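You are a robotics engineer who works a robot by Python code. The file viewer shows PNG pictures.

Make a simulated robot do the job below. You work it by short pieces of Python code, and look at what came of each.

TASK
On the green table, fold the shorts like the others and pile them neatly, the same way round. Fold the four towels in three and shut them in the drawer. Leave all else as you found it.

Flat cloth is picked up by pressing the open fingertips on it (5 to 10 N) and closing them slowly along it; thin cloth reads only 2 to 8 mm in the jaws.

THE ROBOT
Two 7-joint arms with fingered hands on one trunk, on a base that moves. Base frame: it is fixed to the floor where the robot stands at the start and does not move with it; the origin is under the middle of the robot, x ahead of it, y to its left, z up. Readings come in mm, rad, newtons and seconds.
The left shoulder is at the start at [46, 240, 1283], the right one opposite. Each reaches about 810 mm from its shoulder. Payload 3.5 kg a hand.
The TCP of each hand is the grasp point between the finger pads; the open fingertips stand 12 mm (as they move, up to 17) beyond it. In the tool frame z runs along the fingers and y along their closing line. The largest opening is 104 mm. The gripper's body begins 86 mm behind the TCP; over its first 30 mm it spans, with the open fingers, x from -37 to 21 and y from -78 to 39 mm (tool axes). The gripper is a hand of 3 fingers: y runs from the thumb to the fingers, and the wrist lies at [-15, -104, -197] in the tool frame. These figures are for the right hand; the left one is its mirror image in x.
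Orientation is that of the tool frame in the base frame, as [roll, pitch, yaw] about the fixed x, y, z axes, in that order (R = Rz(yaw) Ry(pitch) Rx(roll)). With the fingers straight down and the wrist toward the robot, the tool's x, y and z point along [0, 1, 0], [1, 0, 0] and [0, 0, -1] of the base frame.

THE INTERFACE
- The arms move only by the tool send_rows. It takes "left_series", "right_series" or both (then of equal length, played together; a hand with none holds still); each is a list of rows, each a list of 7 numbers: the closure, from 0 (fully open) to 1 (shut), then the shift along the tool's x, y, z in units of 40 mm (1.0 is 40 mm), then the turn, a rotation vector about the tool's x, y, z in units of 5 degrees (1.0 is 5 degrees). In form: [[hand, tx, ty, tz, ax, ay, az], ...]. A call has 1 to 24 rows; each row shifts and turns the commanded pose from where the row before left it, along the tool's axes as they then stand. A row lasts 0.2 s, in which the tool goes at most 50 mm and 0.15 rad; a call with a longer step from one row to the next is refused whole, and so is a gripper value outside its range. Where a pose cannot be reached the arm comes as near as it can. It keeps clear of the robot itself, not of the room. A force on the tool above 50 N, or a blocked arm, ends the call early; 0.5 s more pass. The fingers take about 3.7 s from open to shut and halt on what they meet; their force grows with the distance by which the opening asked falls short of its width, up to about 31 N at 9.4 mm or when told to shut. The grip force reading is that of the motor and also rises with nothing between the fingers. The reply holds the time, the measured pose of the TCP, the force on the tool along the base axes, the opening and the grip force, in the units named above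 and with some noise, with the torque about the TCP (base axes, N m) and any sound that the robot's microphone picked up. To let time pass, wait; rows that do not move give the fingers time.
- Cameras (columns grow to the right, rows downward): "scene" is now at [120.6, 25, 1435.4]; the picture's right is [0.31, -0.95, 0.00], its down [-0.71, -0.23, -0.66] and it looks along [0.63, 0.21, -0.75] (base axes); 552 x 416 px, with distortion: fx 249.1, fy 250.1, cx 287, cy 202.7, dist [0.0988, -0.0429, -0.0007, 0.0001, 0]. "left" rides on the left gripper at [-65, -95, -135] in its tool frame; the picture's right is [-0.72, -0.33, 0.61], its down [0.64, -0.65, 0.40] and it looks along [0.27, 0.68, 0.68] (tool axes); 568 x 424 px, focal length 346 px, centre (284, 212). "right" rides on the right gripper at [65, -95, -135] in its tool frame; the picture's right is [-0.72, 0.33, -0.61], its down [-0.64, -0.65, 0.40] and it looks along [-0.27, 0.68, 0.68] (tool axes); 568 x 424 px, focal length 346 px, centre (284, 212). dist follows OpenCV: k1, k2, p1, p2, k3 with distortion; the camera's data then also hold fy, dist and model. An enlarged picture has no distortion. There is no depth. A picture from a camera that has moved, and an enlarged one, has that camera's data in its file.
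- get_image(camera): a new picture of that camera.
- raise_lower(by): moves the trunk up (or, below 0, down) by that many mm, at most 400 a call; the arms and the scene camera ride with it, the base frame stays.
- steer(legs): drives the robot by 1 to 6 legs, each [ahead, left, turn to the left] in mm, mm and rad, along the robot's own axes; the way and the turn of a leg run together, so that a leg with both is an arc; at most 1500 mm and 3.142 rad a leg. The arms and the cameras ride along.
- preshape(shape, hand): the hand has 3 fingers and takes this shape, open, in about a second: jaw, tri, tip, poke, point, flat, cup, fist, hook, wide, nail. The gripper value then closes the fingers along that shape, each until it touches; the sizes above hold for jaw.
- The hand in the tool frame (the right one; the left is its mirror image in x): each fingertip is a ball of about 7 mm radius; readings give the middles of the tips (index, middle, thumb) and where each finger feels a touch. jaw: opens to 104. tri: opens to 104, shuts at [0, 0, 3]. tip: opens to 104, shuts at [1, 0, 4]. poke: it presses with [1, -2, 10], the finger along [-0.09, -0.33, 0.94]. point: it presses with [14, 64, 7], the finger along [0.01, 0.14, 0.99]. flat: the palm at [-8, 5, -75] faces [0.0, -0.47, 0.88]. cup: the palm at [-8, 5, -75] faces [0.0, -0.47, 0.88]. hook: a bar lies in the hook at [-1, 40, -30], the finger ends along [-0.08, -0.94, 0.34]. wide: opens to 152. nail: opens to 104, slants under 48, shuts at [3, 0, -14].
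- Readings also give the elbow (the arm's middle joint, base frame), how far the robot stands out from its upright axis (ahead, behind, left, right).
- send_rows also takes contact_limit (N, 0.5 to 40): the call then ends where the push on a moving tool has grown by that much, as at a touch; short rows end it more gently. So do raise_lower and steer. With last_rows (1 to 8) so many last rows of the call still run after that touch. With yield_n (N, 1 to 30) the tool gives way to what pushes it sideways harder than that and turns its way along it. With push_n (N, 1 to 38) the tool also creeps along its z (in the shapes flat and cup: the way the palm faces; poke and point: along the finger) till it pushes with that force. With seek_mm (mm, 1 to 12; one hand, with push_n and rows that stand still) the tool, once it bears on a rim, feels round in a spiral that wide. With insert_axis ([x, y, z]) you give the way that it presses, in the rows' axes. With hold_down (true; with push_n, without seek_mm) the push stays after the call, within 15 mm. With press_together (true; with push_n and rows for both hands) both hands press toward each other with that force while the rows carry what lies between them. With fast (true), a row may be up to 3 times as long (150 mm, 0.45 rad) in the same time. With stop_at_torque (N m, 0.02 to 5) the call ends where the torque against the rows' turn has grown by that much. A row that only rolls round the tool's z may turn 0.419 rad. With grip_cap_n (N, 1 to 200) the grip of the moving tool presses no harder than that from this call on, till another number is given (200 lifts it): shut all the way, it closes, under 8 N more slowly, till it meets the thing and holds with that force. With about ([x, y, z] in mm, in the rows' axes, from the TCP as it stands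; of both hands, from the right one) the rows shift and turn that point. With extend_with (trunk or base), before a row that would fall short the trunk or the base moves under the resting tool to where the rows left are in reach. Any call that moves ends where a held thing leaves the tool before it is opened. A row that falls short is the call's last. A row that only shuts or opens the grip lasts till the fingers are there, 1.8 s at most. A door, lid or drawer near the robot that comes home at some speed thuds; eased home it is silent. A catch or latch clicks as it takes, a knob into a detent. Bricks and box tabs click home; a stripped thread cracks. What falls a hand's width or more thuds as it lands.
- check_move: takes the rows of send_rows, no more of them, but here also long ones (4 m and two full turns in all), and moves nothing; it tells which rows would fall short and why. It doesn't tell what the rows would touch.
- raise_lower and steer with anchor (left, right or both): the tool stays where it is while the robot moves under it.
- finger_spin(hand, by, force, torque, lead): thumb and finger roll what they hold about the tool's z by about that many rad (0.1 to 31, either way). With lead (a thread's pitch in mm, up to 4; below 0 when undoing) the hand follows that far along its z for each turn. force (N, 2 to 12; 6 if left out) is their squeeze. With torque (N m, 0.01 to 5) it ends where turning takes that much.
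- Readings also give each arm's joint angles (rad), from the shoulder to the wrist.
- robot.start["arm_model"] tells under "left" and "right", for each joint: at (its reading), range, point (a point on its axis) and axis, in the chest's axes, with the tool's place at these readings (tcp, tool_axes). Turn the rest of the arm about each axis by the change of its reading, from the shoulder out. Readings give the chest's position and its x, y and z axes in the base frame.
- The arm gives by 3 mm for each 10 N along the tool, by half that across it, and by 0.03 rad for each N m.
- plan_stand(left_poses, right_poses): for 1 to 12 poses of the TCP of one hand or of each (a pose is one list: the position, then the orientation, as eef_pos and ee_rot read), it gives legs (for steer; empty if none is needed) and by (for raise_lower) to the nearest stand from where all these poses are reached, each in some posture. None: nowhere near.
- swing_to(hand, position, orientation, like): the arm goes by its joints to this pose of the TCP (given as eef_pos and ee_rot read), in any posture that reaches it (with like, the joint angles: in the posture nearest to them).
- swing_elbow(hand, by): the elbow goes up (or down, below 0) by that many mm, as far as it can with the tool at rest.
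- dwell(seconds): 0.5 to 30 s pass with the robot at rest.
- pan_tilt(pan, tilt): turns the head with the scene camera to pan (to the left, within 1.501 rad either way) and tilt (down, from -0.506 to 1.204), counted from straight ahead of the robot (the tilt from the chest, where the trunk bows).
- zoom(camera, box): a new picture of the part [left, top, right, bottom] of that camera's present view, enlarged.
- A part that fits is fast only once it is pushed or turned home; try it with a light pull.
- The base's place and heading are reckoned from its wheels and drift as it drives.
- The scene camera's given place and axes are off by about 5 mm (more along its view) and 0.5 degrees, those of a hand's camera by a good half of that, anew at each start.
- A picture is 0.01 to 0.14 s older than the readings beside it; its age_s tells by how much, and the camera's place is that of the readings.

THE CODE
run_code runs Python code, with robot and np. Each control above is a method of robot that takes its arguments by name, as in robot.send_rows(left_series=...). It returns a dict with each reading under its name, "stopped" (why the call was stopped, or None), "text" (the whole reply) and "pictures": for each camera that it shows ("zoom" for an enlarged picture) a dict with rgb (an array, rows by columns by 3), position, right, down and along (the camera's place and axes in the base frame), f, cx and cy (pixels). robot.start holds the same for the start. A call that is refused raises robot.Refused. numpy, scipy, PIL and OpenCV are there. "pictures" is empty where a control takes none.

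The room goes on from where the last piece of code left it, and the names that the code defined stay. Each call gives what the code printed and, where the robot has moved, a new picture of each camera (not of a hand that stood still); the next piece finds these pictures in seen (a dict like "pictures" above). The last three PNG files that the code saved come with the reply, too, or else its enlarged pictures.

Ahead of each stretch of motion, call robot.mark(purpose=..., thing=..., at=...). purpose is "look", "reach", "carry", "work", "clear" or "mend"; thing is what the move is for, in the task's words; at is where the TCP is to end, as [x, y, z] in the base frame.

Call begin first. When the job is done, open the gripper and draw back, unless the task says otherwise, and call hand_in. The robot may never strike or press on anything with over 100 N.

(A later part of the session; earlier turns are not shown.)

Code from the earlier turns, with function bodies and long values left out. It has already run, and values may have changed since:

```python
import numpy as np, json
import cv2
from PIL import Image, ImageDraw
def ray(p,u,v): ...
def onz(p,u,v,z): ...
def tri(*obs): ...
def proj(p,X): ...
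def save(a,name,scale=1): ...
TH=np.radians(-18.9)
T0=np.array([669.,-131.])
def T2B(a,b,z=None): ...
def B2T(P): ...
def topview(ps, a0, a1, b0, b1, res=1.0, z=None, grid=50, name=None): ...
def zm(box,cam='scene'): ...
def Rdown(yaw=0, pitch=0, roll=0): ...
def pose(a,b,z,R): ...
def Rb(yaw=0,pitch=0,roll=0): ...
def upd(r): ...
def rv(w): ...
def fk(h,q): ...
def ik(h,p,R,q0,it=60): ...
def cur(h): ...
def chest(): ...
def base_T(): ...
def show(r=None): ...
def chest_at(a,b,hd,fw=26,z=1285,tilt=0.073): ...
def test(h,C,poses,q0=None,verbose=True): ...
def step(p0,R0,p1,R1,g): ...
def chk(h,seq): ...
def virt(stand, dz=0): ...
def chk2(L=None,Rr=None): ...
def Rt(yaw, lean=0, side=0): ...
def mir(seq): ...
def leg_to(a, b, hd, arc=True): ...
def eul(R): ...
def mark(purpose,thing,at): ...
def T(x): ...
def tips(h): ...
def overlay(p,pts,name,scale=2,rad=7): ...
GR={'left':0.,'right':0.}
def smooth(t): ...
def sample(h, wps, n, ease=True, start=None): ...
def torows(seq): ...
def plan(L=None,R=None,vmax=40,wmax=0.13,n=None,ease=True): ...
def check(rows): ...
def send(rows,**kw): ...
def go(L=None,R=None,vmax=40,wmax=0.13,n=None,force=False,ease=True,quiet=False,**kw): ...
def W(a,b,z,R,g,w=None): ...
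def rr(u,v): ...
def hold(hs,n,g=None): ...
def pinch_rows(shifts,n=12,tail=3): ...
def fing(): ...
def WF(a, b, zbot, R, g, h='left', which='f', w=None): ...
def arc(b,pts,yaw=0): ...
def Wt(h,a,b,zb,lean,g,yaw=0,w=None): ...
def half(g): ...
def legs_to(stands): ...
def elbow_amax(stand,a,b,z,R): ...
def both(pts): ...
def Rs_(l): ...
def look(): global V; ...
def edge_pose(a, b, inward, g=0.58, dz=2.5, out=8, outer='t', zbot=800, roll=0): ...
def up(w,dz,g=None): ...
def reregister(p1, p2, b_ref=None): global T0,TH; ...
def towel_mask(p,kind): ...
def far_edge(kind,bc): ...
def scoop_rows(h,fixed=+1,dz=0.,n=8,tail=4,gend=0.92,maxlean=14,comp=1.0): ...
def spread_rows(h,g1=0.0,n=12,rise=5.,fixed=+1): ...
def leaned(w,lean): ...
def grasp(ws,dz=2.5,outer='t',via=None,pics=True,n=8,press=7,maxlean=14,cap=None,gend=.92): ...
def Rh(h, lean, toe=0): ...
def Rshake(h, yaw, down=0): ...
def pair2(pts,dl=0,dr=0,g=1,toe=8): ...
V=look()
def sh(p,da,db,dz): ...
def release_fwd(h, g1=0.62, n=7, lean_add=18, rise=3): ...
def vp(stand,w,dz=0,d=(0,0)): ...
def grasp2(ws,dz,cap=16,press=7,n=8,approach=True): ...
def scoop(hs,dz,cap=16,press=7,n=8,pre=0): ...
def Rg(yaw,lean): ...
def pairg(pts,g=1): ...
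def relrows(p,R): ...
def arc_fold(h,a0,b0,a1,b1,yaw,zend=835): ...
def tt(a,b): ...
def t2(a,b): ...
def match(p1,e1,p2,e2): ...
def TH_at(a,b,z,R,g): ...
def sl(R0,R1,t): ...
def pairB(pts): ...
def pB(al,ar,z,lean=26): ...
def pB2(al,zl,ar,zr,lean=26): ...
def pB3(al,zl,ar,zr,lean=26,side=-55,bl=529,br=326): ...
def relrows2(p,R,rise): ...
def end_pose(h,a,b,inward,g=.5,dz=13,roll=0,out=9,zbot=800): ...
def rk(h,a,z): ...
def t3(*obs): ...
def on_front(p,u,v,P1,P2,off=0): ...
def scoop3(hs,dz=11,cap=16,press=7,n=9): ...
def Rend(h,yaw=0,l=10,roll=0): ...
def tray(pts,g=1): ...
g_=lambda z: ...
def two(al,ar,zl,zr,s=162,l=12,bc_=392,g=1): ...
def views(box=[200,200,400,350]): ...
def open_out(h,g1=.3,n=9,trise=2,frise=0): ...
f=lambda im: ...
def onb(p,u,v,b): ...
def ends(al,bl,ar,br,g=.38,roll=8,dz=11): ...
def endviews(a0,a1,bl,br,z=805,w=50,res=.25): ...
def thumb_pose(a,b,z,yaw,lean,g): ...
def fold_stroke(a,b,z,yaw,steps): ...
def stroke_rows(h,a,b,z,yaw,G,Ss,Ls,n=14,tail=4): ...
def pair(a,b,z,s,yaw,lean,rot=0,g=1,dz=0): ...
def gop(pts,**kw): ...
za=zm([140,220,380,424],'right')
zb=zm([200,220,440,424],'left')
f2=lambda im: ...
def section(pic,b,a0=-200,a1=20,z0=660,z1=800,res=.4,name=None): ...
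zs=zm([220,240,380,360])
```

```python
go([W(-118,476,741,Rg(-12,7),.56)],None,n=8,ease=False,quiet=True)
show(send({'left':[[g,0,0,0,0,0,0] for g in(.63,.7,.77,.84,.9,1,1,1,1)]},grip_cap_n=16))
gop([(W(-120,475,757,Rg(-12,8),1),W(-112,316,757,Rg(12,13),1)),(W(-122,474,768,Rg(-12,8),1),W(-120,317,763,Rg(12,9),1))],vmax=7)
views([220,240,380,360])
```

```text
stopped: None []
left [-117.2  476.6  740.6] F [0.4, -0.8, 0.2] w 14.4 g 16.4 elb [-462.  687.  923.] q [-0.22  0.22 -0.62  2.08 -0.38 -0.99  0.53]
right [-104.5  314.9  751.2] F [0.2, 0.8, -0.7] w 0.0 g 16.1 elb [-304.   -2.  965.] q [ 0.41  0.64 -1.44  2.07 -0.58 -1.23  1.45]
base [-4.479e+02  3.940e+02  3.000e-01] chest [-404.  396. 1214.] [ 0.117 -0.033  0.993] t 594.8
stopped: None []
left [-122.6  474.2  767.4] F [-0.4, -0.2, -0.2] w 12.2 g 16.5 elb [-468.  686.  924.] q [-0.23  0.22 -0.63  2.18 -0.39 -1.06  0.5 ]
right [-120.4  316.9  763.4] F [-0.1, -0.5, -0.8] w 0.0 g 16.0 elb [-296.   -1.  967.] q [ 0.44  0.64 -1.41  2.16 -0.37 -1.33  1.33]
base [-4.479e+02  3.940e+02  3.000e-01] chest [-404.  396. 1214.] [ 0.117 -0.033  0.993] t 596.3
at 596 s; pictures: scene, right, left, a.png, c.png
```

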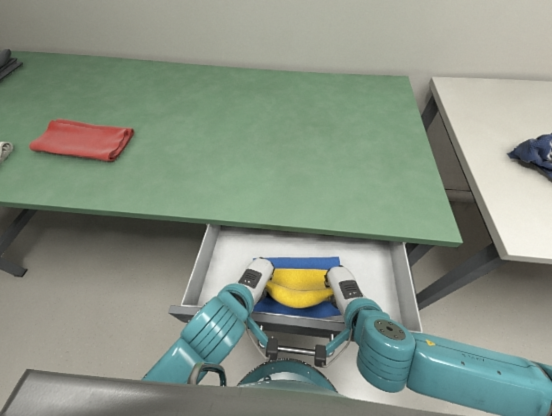

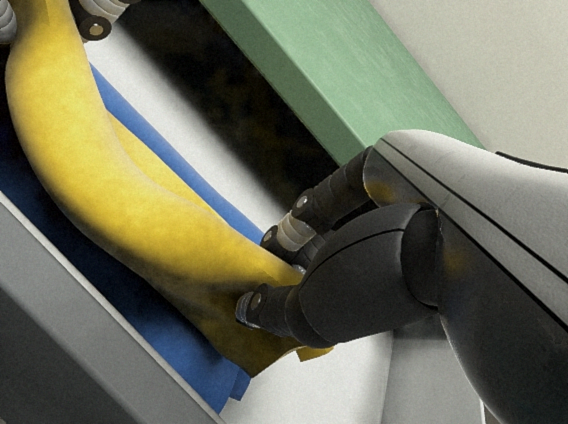

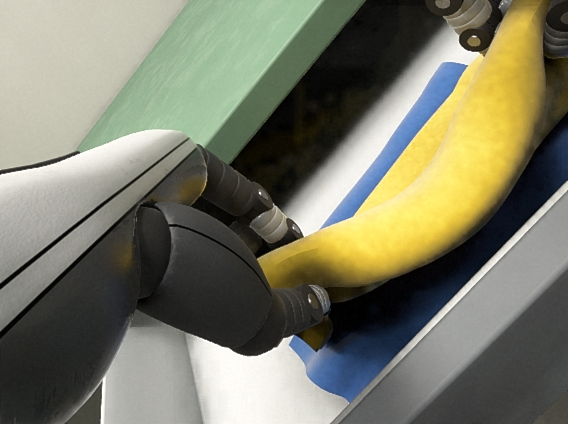

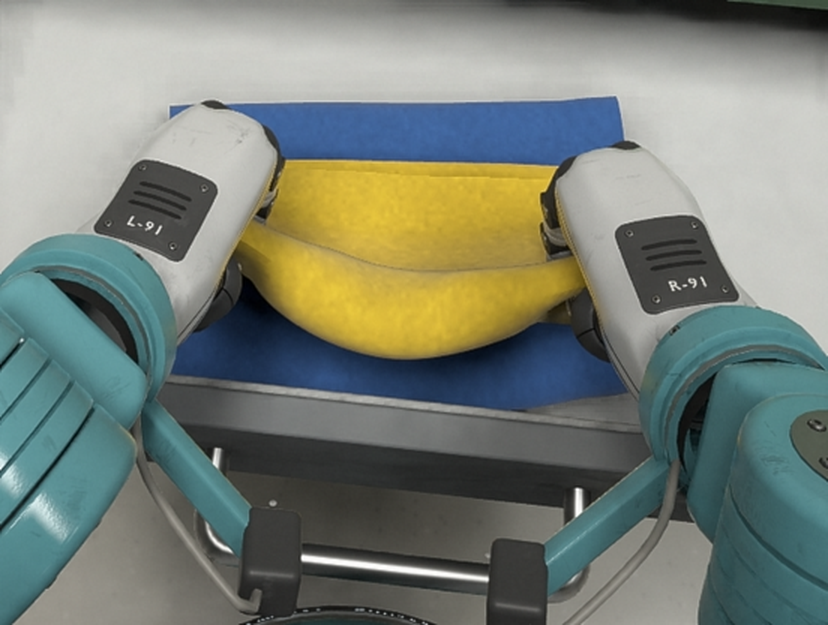

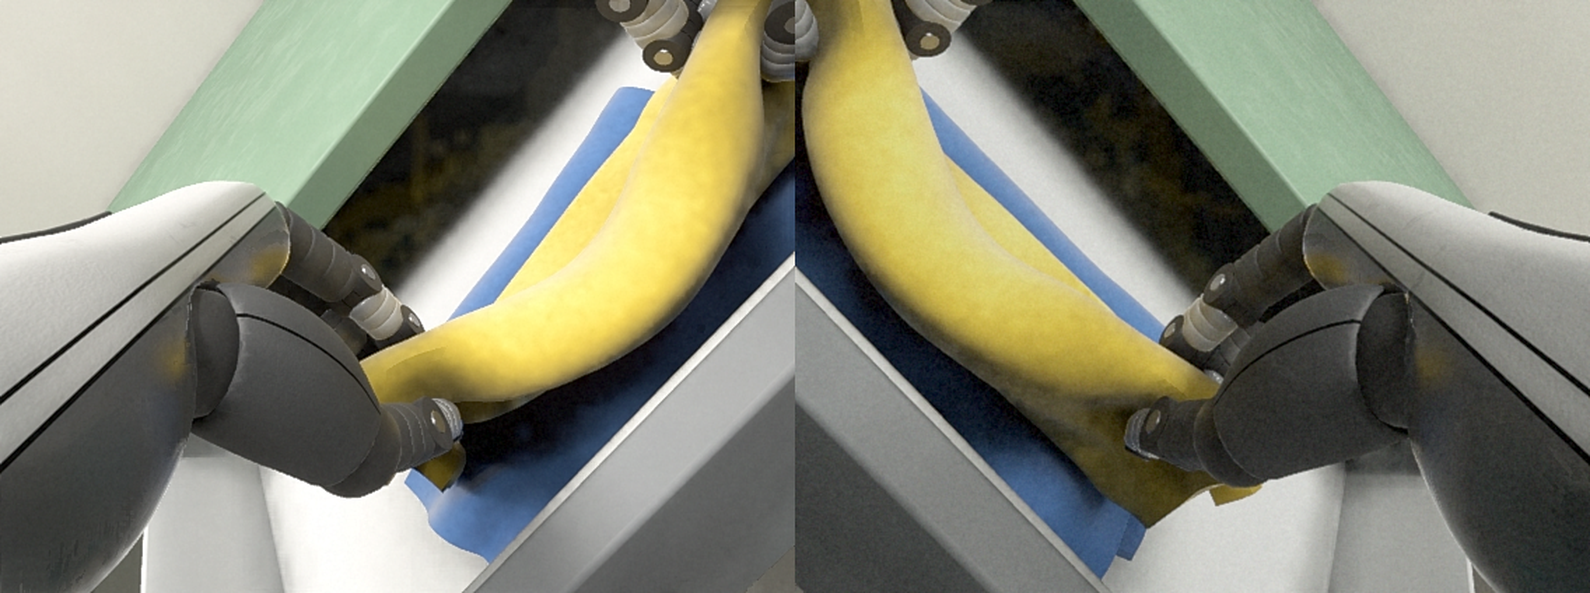

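```python
za=zm([0,100,340,424],'right');zb=zm([240,100,568,424],'left')
f2=lambda im:np.clip(255*(im/255.)**.5,0,255)
save(f2(za['rgb']),'a.png',1.8);save(f2(zb['rgb']),'b.png',1.8)
zs=zm([220,240,380,360])
save(np.vstack([np.hstack([section(p,b) for p in(zs,V['left'],V['right'])]) for b in(450,390,340)]),'c.png');fing()
```

```text
left_fingertips: [[-6.7, 12.0, 4.3], [11.6, 13.0, 4.4], [-0.8, -10.1, 1.5]]
right_fingertips: [[6.9, 9.2, 3.9], [-10.8, 9.0, 4.9], [0.5, -12.0, 3.0]]
at 596 s; pictures: a.png, b.png, c.png
```

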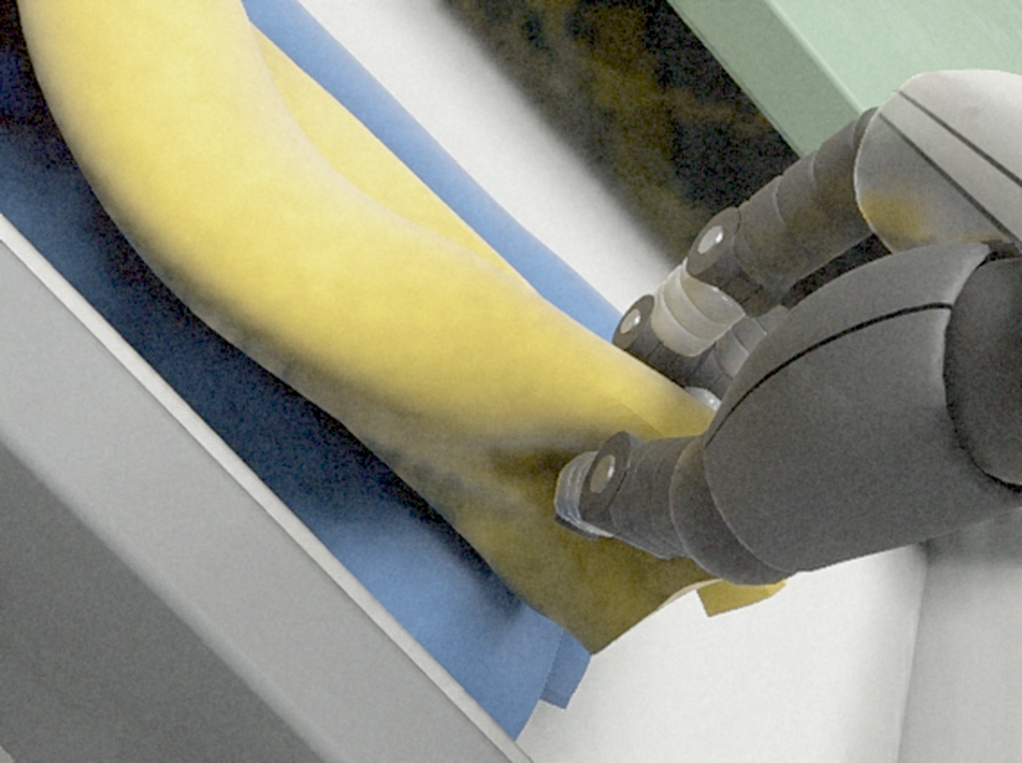

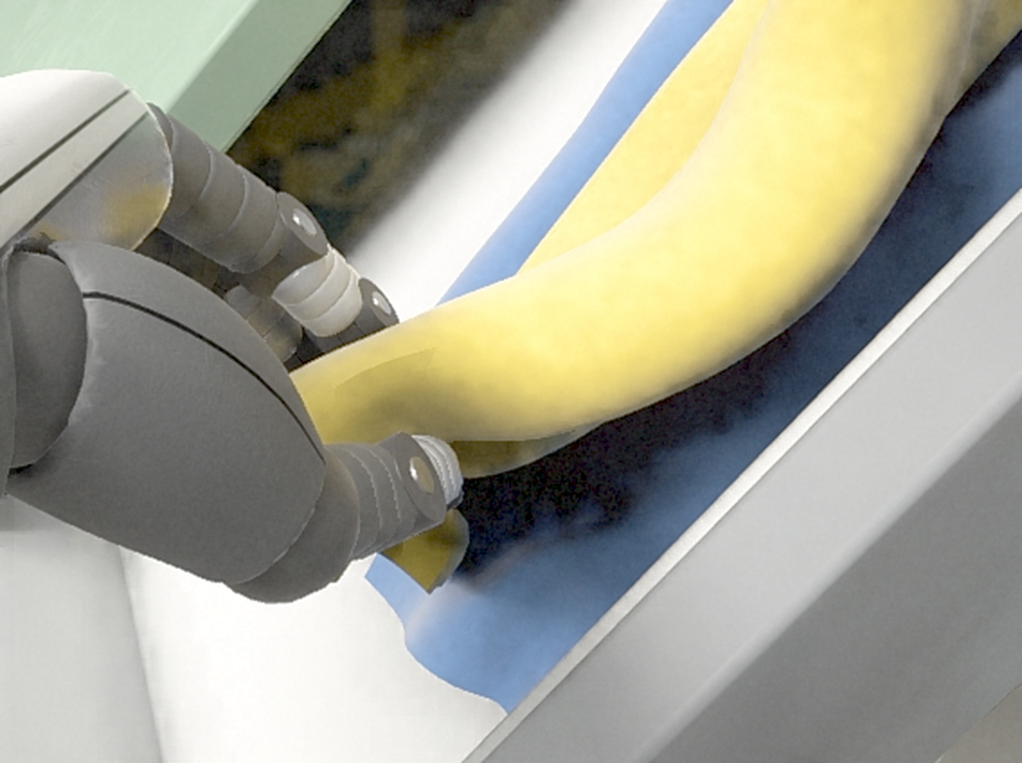

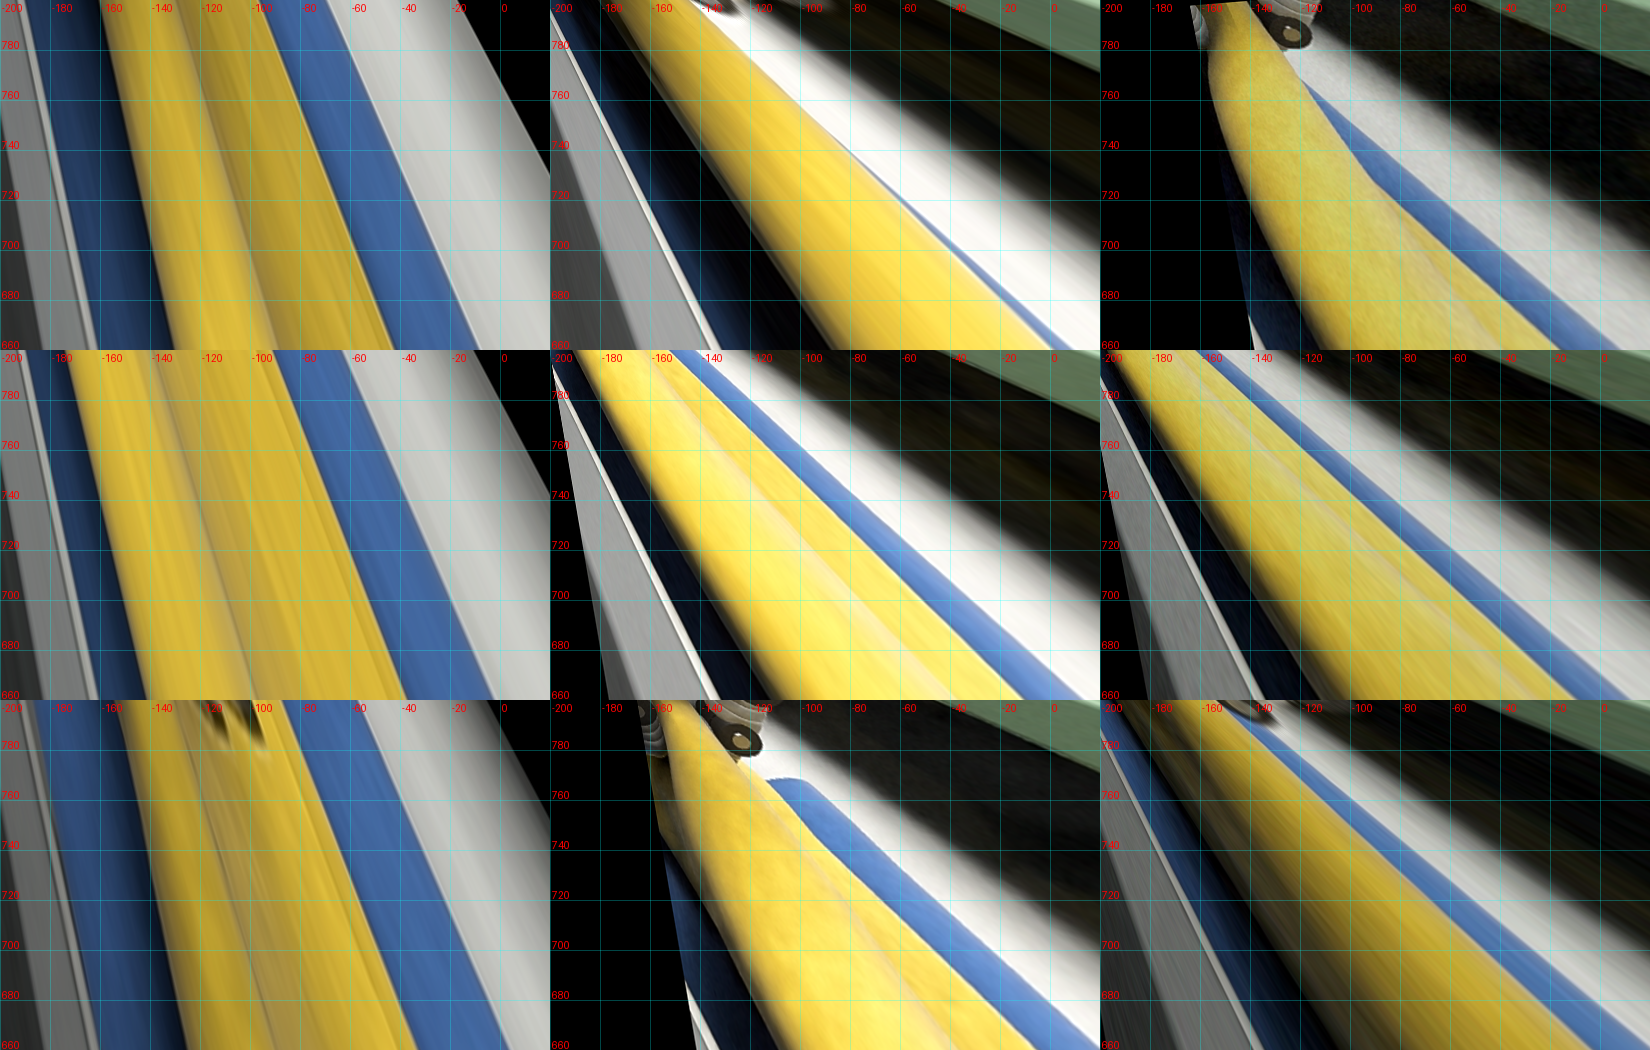

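```python
pts=[(W(-132,474,753,Rg(-11,4),1),W(-133,317,749,Rg(11,4),1)),(W(-126,474,731,Rg(-10,2),1),W(-114,318,729,Rg(10,3),1)),(W(-116,474,716,Rg(-9,1),1),W(-94,318,717,Rg(9,1),1))]
gop(pts,vmax=8)
views([220,240,380,360])
```

```text
stopped: None []
left [-115.7  473.5  716.8] F [-0.2, 0.0, 0.7] w 12.2 g 16.1 elb [-438.  682.  917.] q [-0.13  0.21 -0.66  1.98 -0.35 -1.08  0.6 ]
right [-94.1 318.6 717.2] F [-0.4, -0.3, 1.2] w 0.0 g 15.8 elb [-275.   22.  961.] q [ 0.5   0.55 -1.36  1.94 -0.15 -1.26  1.3 ]
base [-4.479e+02  3.940e+02  3.000e-01] chest [-404.  396. 1214.] [ 0.116 -0.033  0.993] t 599.7
at 600 s; pictures: scene, right, left, a.png, c.png
```

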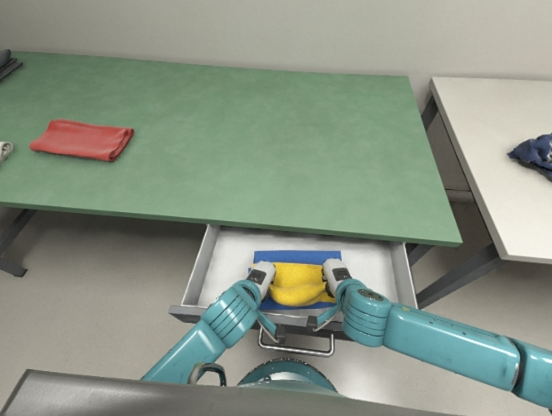

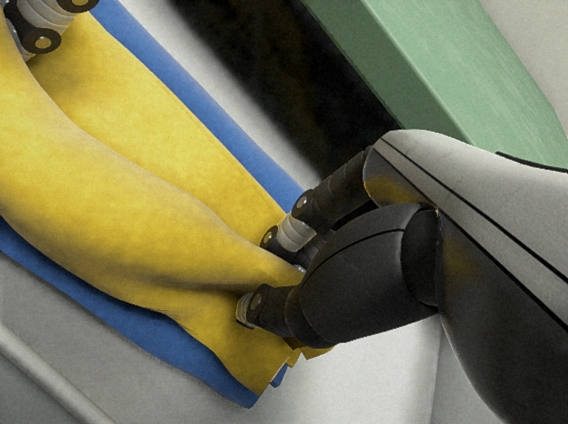

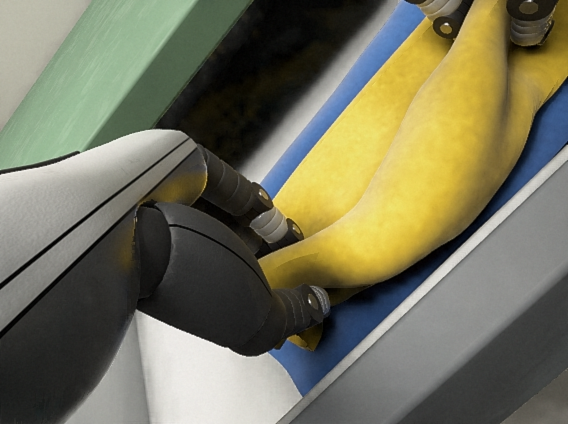

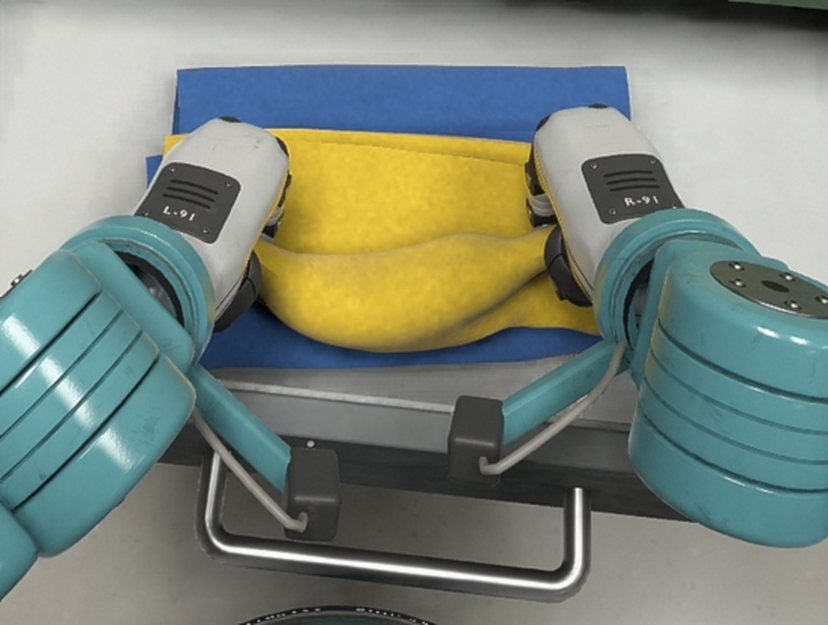

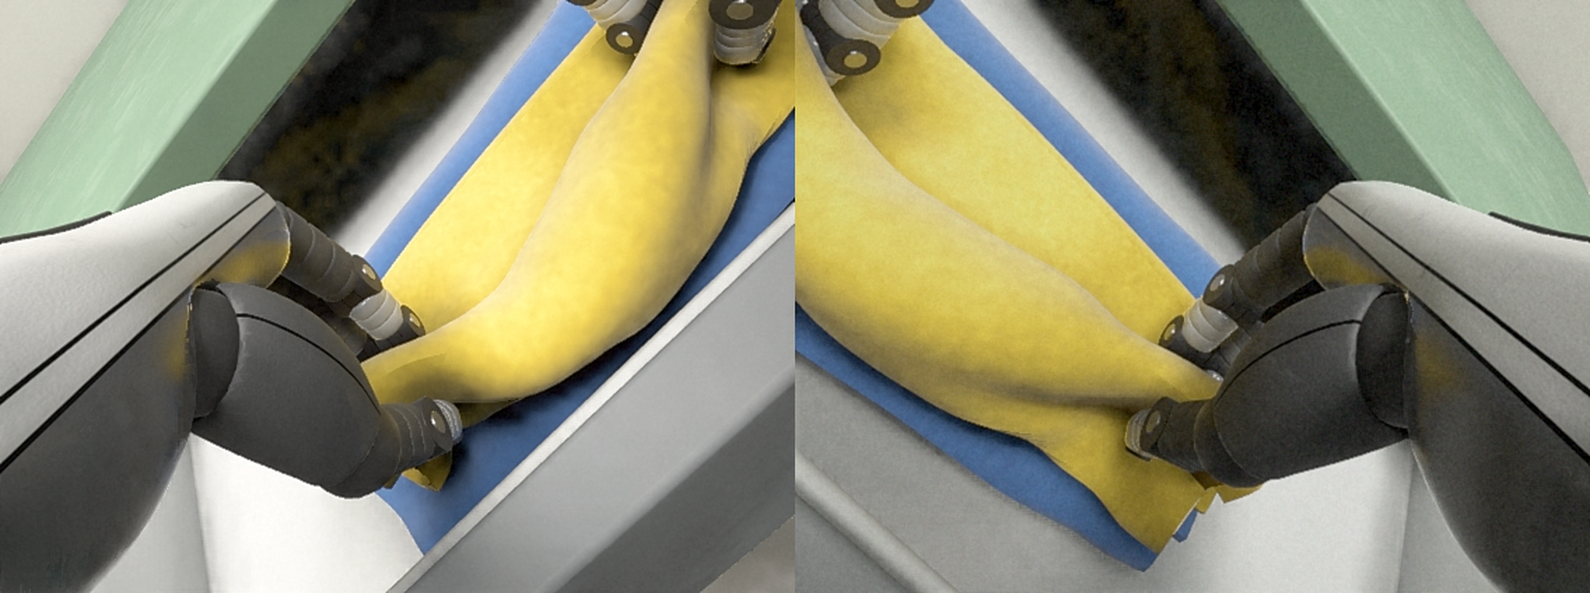

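```python
def spread2(h,dthumb,g1,n=14,db=0,g0=.9):
    p,R=cur(h);seq=[(p,R,GR[h])];y=R[:,1].copy();y[2]=0;y/=np.linalg.norm(y);eb=T2B(0,1,0)-T2B(0,0,0)
    for i in range(1,n+1):
        t=i/n;g=g0+(g1-g0)*t
        seq.append((p+y*(half(g)-11.5-dthumb*t)+eb*db*t,R,g))
    return torows(seq)
rows={'left':[[1,0,0,0,0,0,0]]*3+spread2('left',12,.02,n=17,db=9),'right':[[1,0,0,0,0,0,0]]*3+spread2('right',7,.2,n=17,db=-8)}
print(check(rows))
mark('mend','yellow towel',T2B(-60,316,712))
show(send(rows,push_n=3))
views([220,220,380,360])
```

```text
every row is in reach
stopped: None []
left [-80.4 476.9 708. ] F [-1.1, -0.2, 1.2] w 97.3 g 0.1 elb [-409.  677.  912.] q [-0.04  0.19 -0.63  1.88 -0.28 -1.06  0.57]
right [-62.8 314.3 717.2] F [-0.6, -0.1, -0.1] w 84.0 g 0.1 elb [-262.   25.  966.] q [ 0.55  0.54 -1.32  1.88 -0.08 -1.21  1.26]
base [-4.479e+02  3.940e+02  3.000e-01] chest [-404.  396. 1214.] [ 0.116 -0.033  0.993] t 604.2
at 604 s; pictures: scene, right, left, a.png, c.png
```

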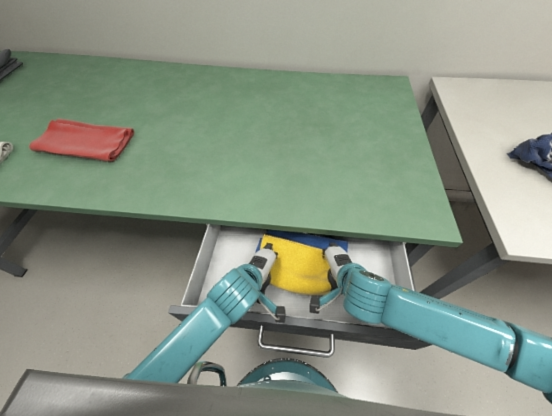

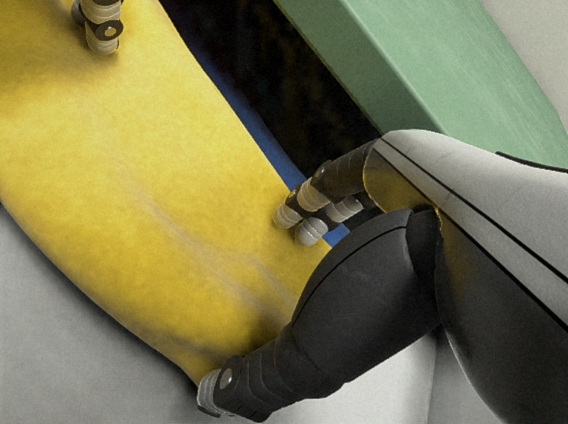

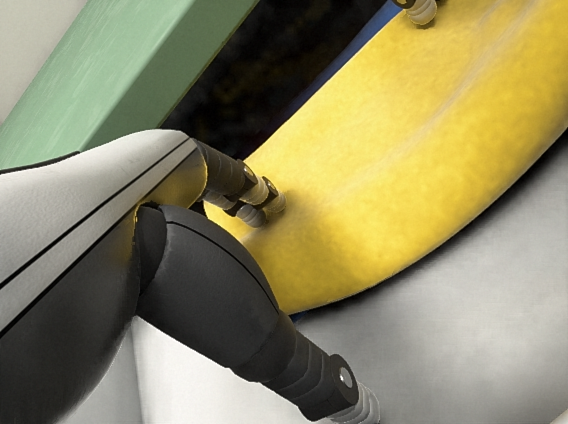

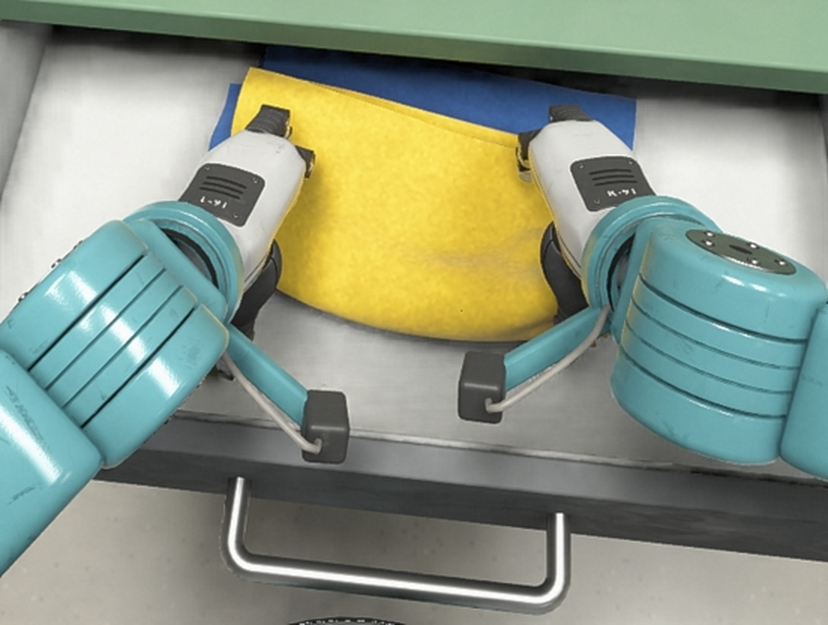

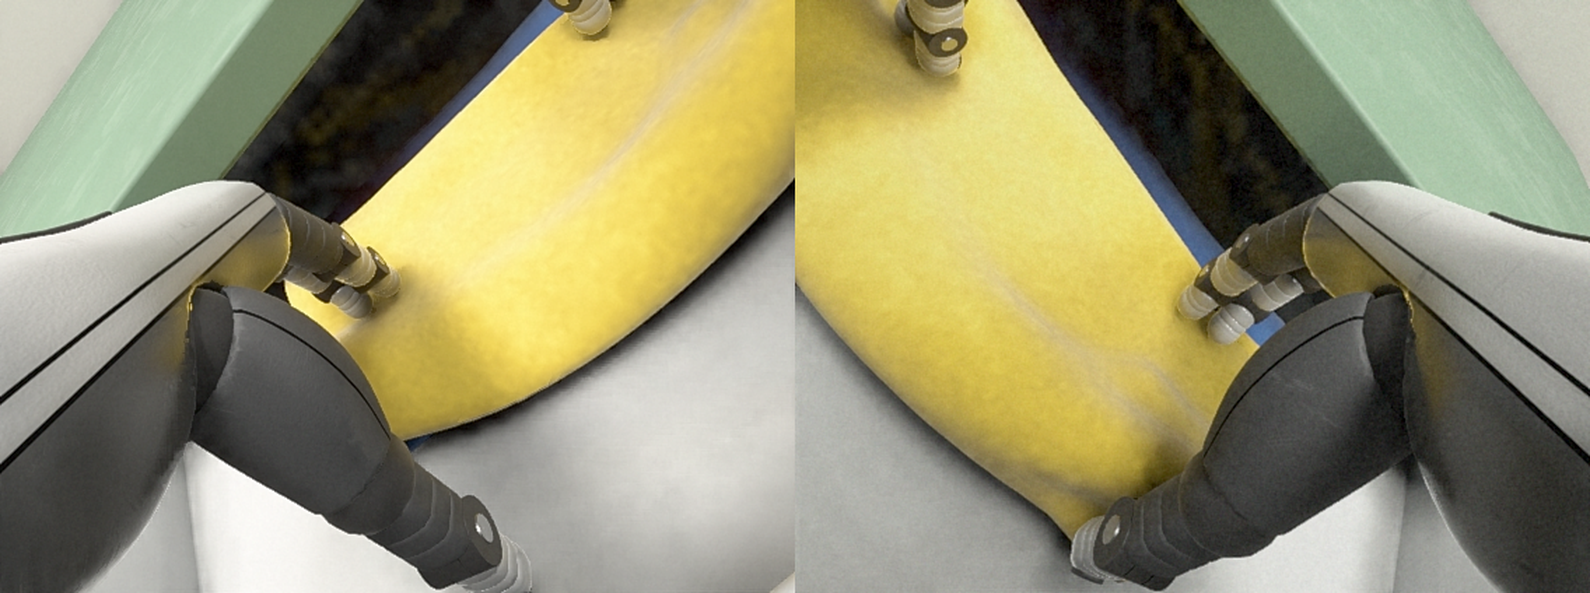

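```python
gop([(W(-84,477,735,Rg(-9,1),.05),W(-70,314,740,Rg(9,1),.22)),(W(-95,500,790,Rg(-20,8),.3),W(-95,290,790,Rg(20,8),.3)),(W(-100,545,815,Rg(-35,12),.4),W(-100,245,815,Rg(35,12),.4))],vmax=30)
views([220,215,380,345])
topview([zm([220,215,380,345])],-200,90,220,580,res=.45,z=700,grid=20,name='b.png')
```

```text
stopped: None []
left [-100.1  544.8  814.7] F [0.4, -0.6, 0.2] w 58.5 g 0.1 elb [-399.  844.  991.] q [-0.04  0.81 -0.59  2.32  0.25 -0.82  0.37]
right [-100.   245.6  814.9] F [-0.3, 1.0, 0.0] w 61.9 g 0.2 elb [-302.  -99. 1069.] q [ 0.59  1.1  -1.36  2.32 -0.08 -0.77  1.07]
base [-4.479e+02  3.940e+02  3.000e-01] chest [-404.  396. 1214.] [ 0.116 -0.033  0.993] t 606.1
at 606 s; pictures: scene, right, left, a.png, c.png, b.png
```

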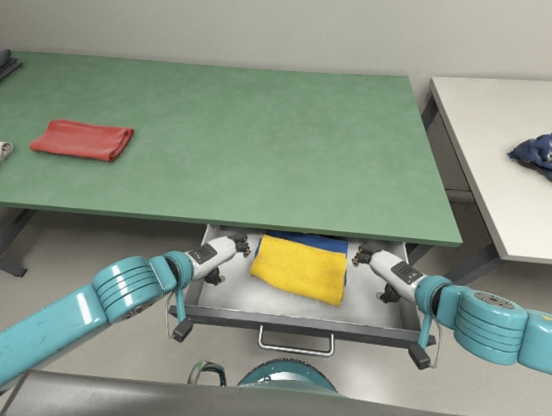

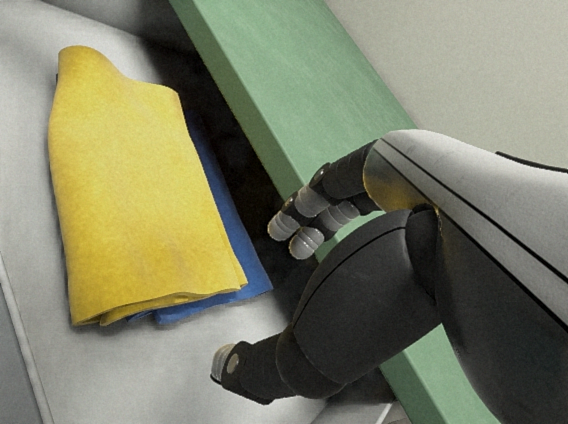

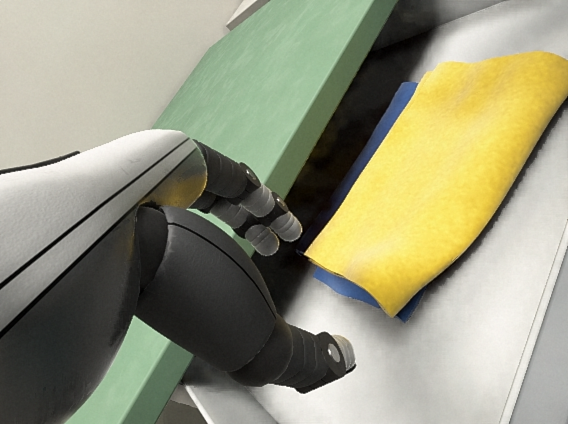

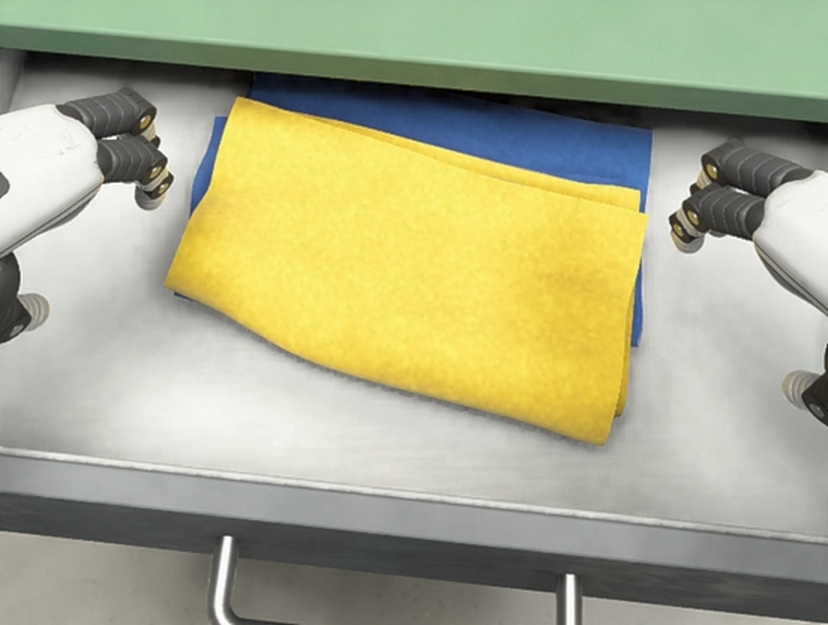

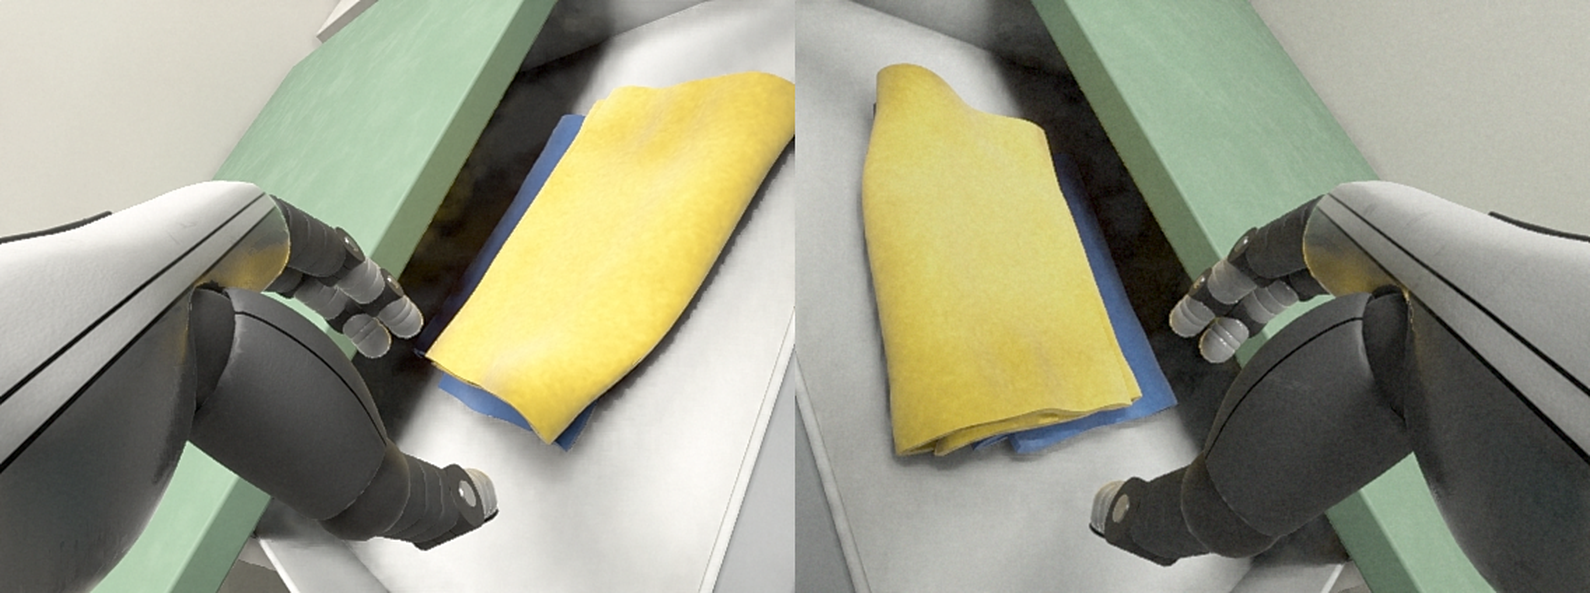

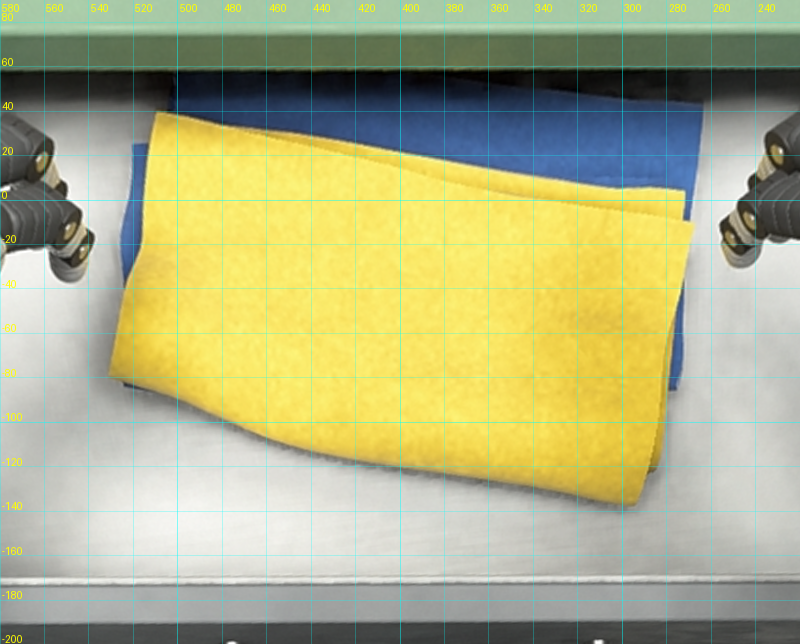

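```python
zb=zm([280,220,440,340],'left');za=zm([30,20,210,150],'right')
save(np.hstack([f(zb['rgb']),f(za['rgb'])]),'a.png',1.4)
def avg(cam,box,n=12):
    return np.mean([zm(box,cam)['rgb'].astype(float) for _ in range(n)],0)
g_=lambda im,p=.4:np.clip(255*(im/255.)**p,0,255)
save(np.hstack([g_(avg('left',[260,0,480,300])),g_(avg('right',[90,0,310,300]))]),'c.png',1.4)
topview([V['left']],-200,200,100,700,res=.8,z=673,grid=50,name='t.png');i1=np.array(Image.open('t.png'))
topview([V['right']],-200,200,100,700,res=.8,z=673,grid=50,name='t.png');i2=np.array(Image.open('t.png'));save(g_(np.hstack([i1,i2]),.55),'b.png')
```

```text
at 606 s; pictures: c.png, t.png, b.png
```

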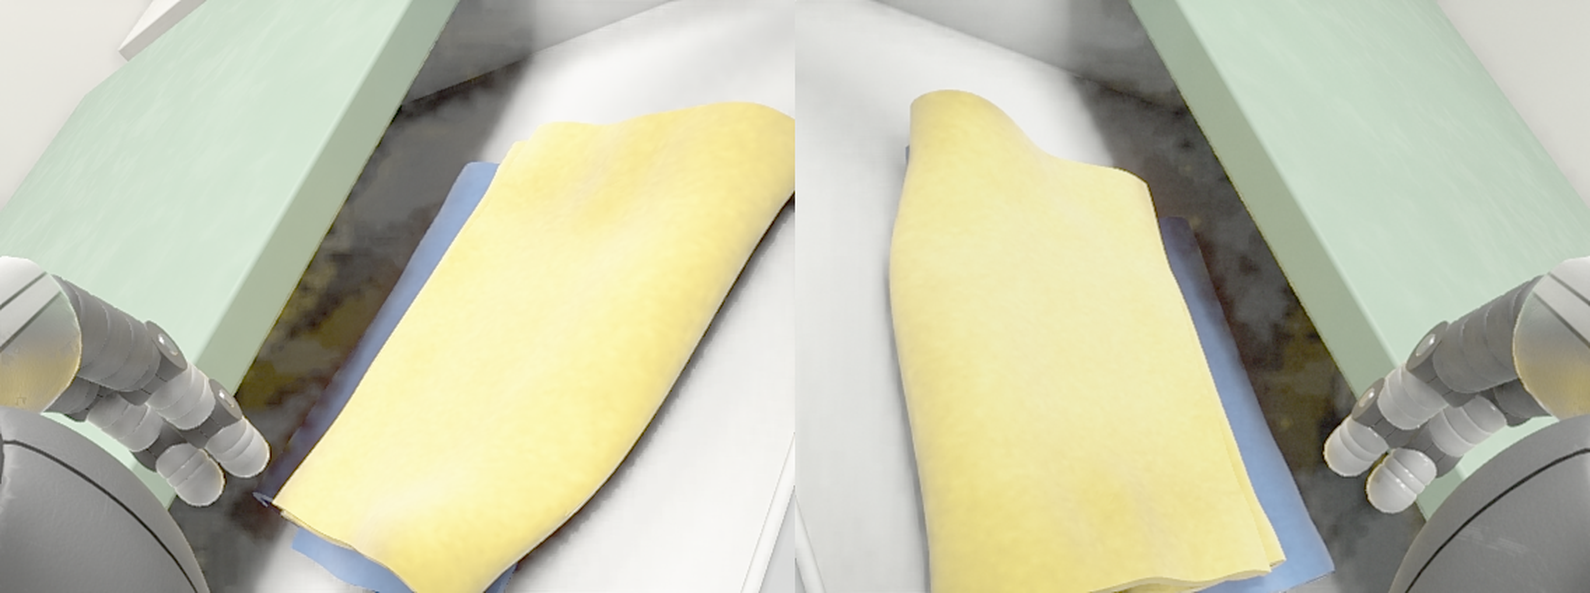

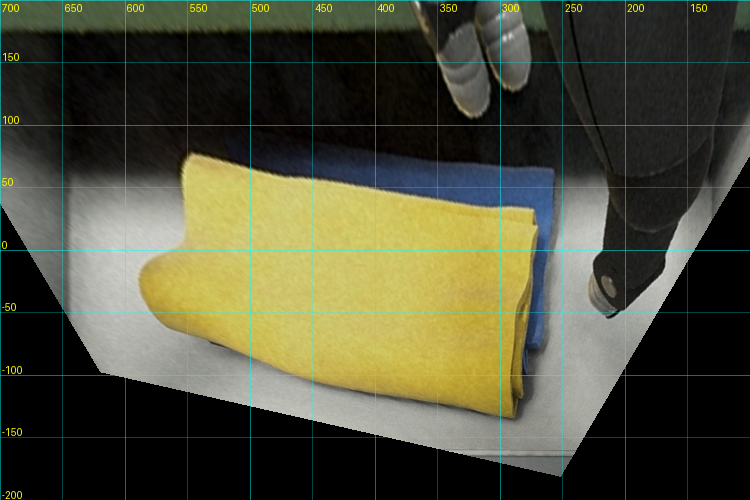

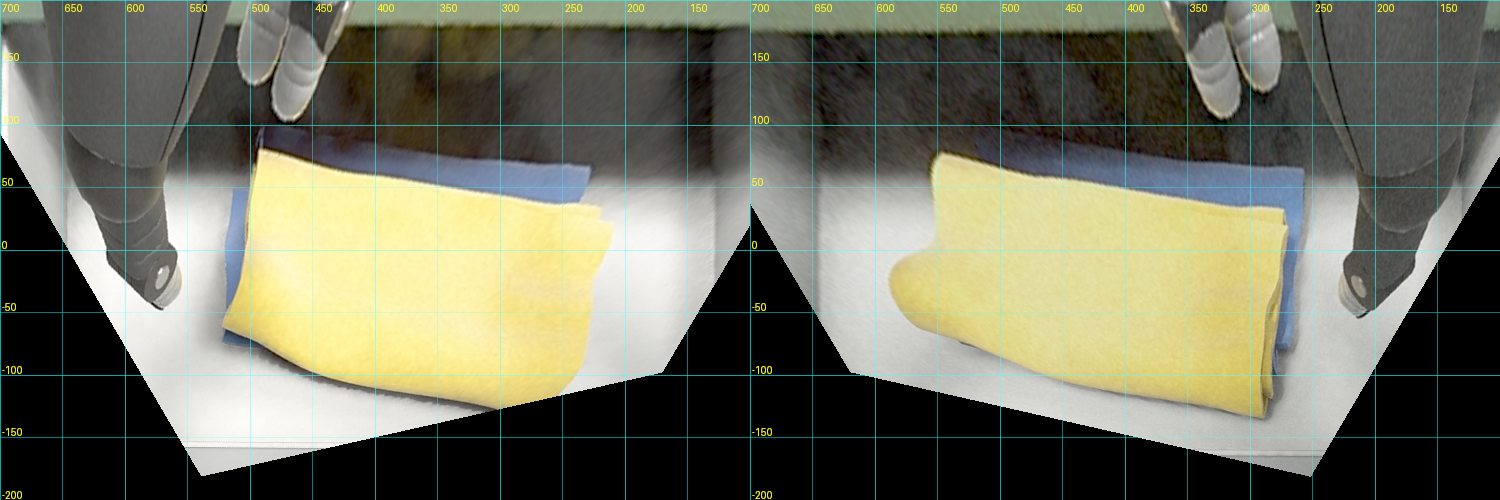

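```python
zb=zm([290,225,440,335],'left');za=zm([30,20,210,150],'right');zs=zm([240,220,290,285])
save(np.hstack([f(zb['rgb']),f(za['rgb'])]),'a.png',1.4)
save(np.vstack([np.hstack([section(p,b,-140,90) for p in(zs,V['left'],V['right'])]) for b in(515,470)]),'c.png')
save(f(zm([55,270,290,345],'right')['rgb']),'b.png',2)
```

```text
at 606 s; pictures: a.png, c.png, b.png
```

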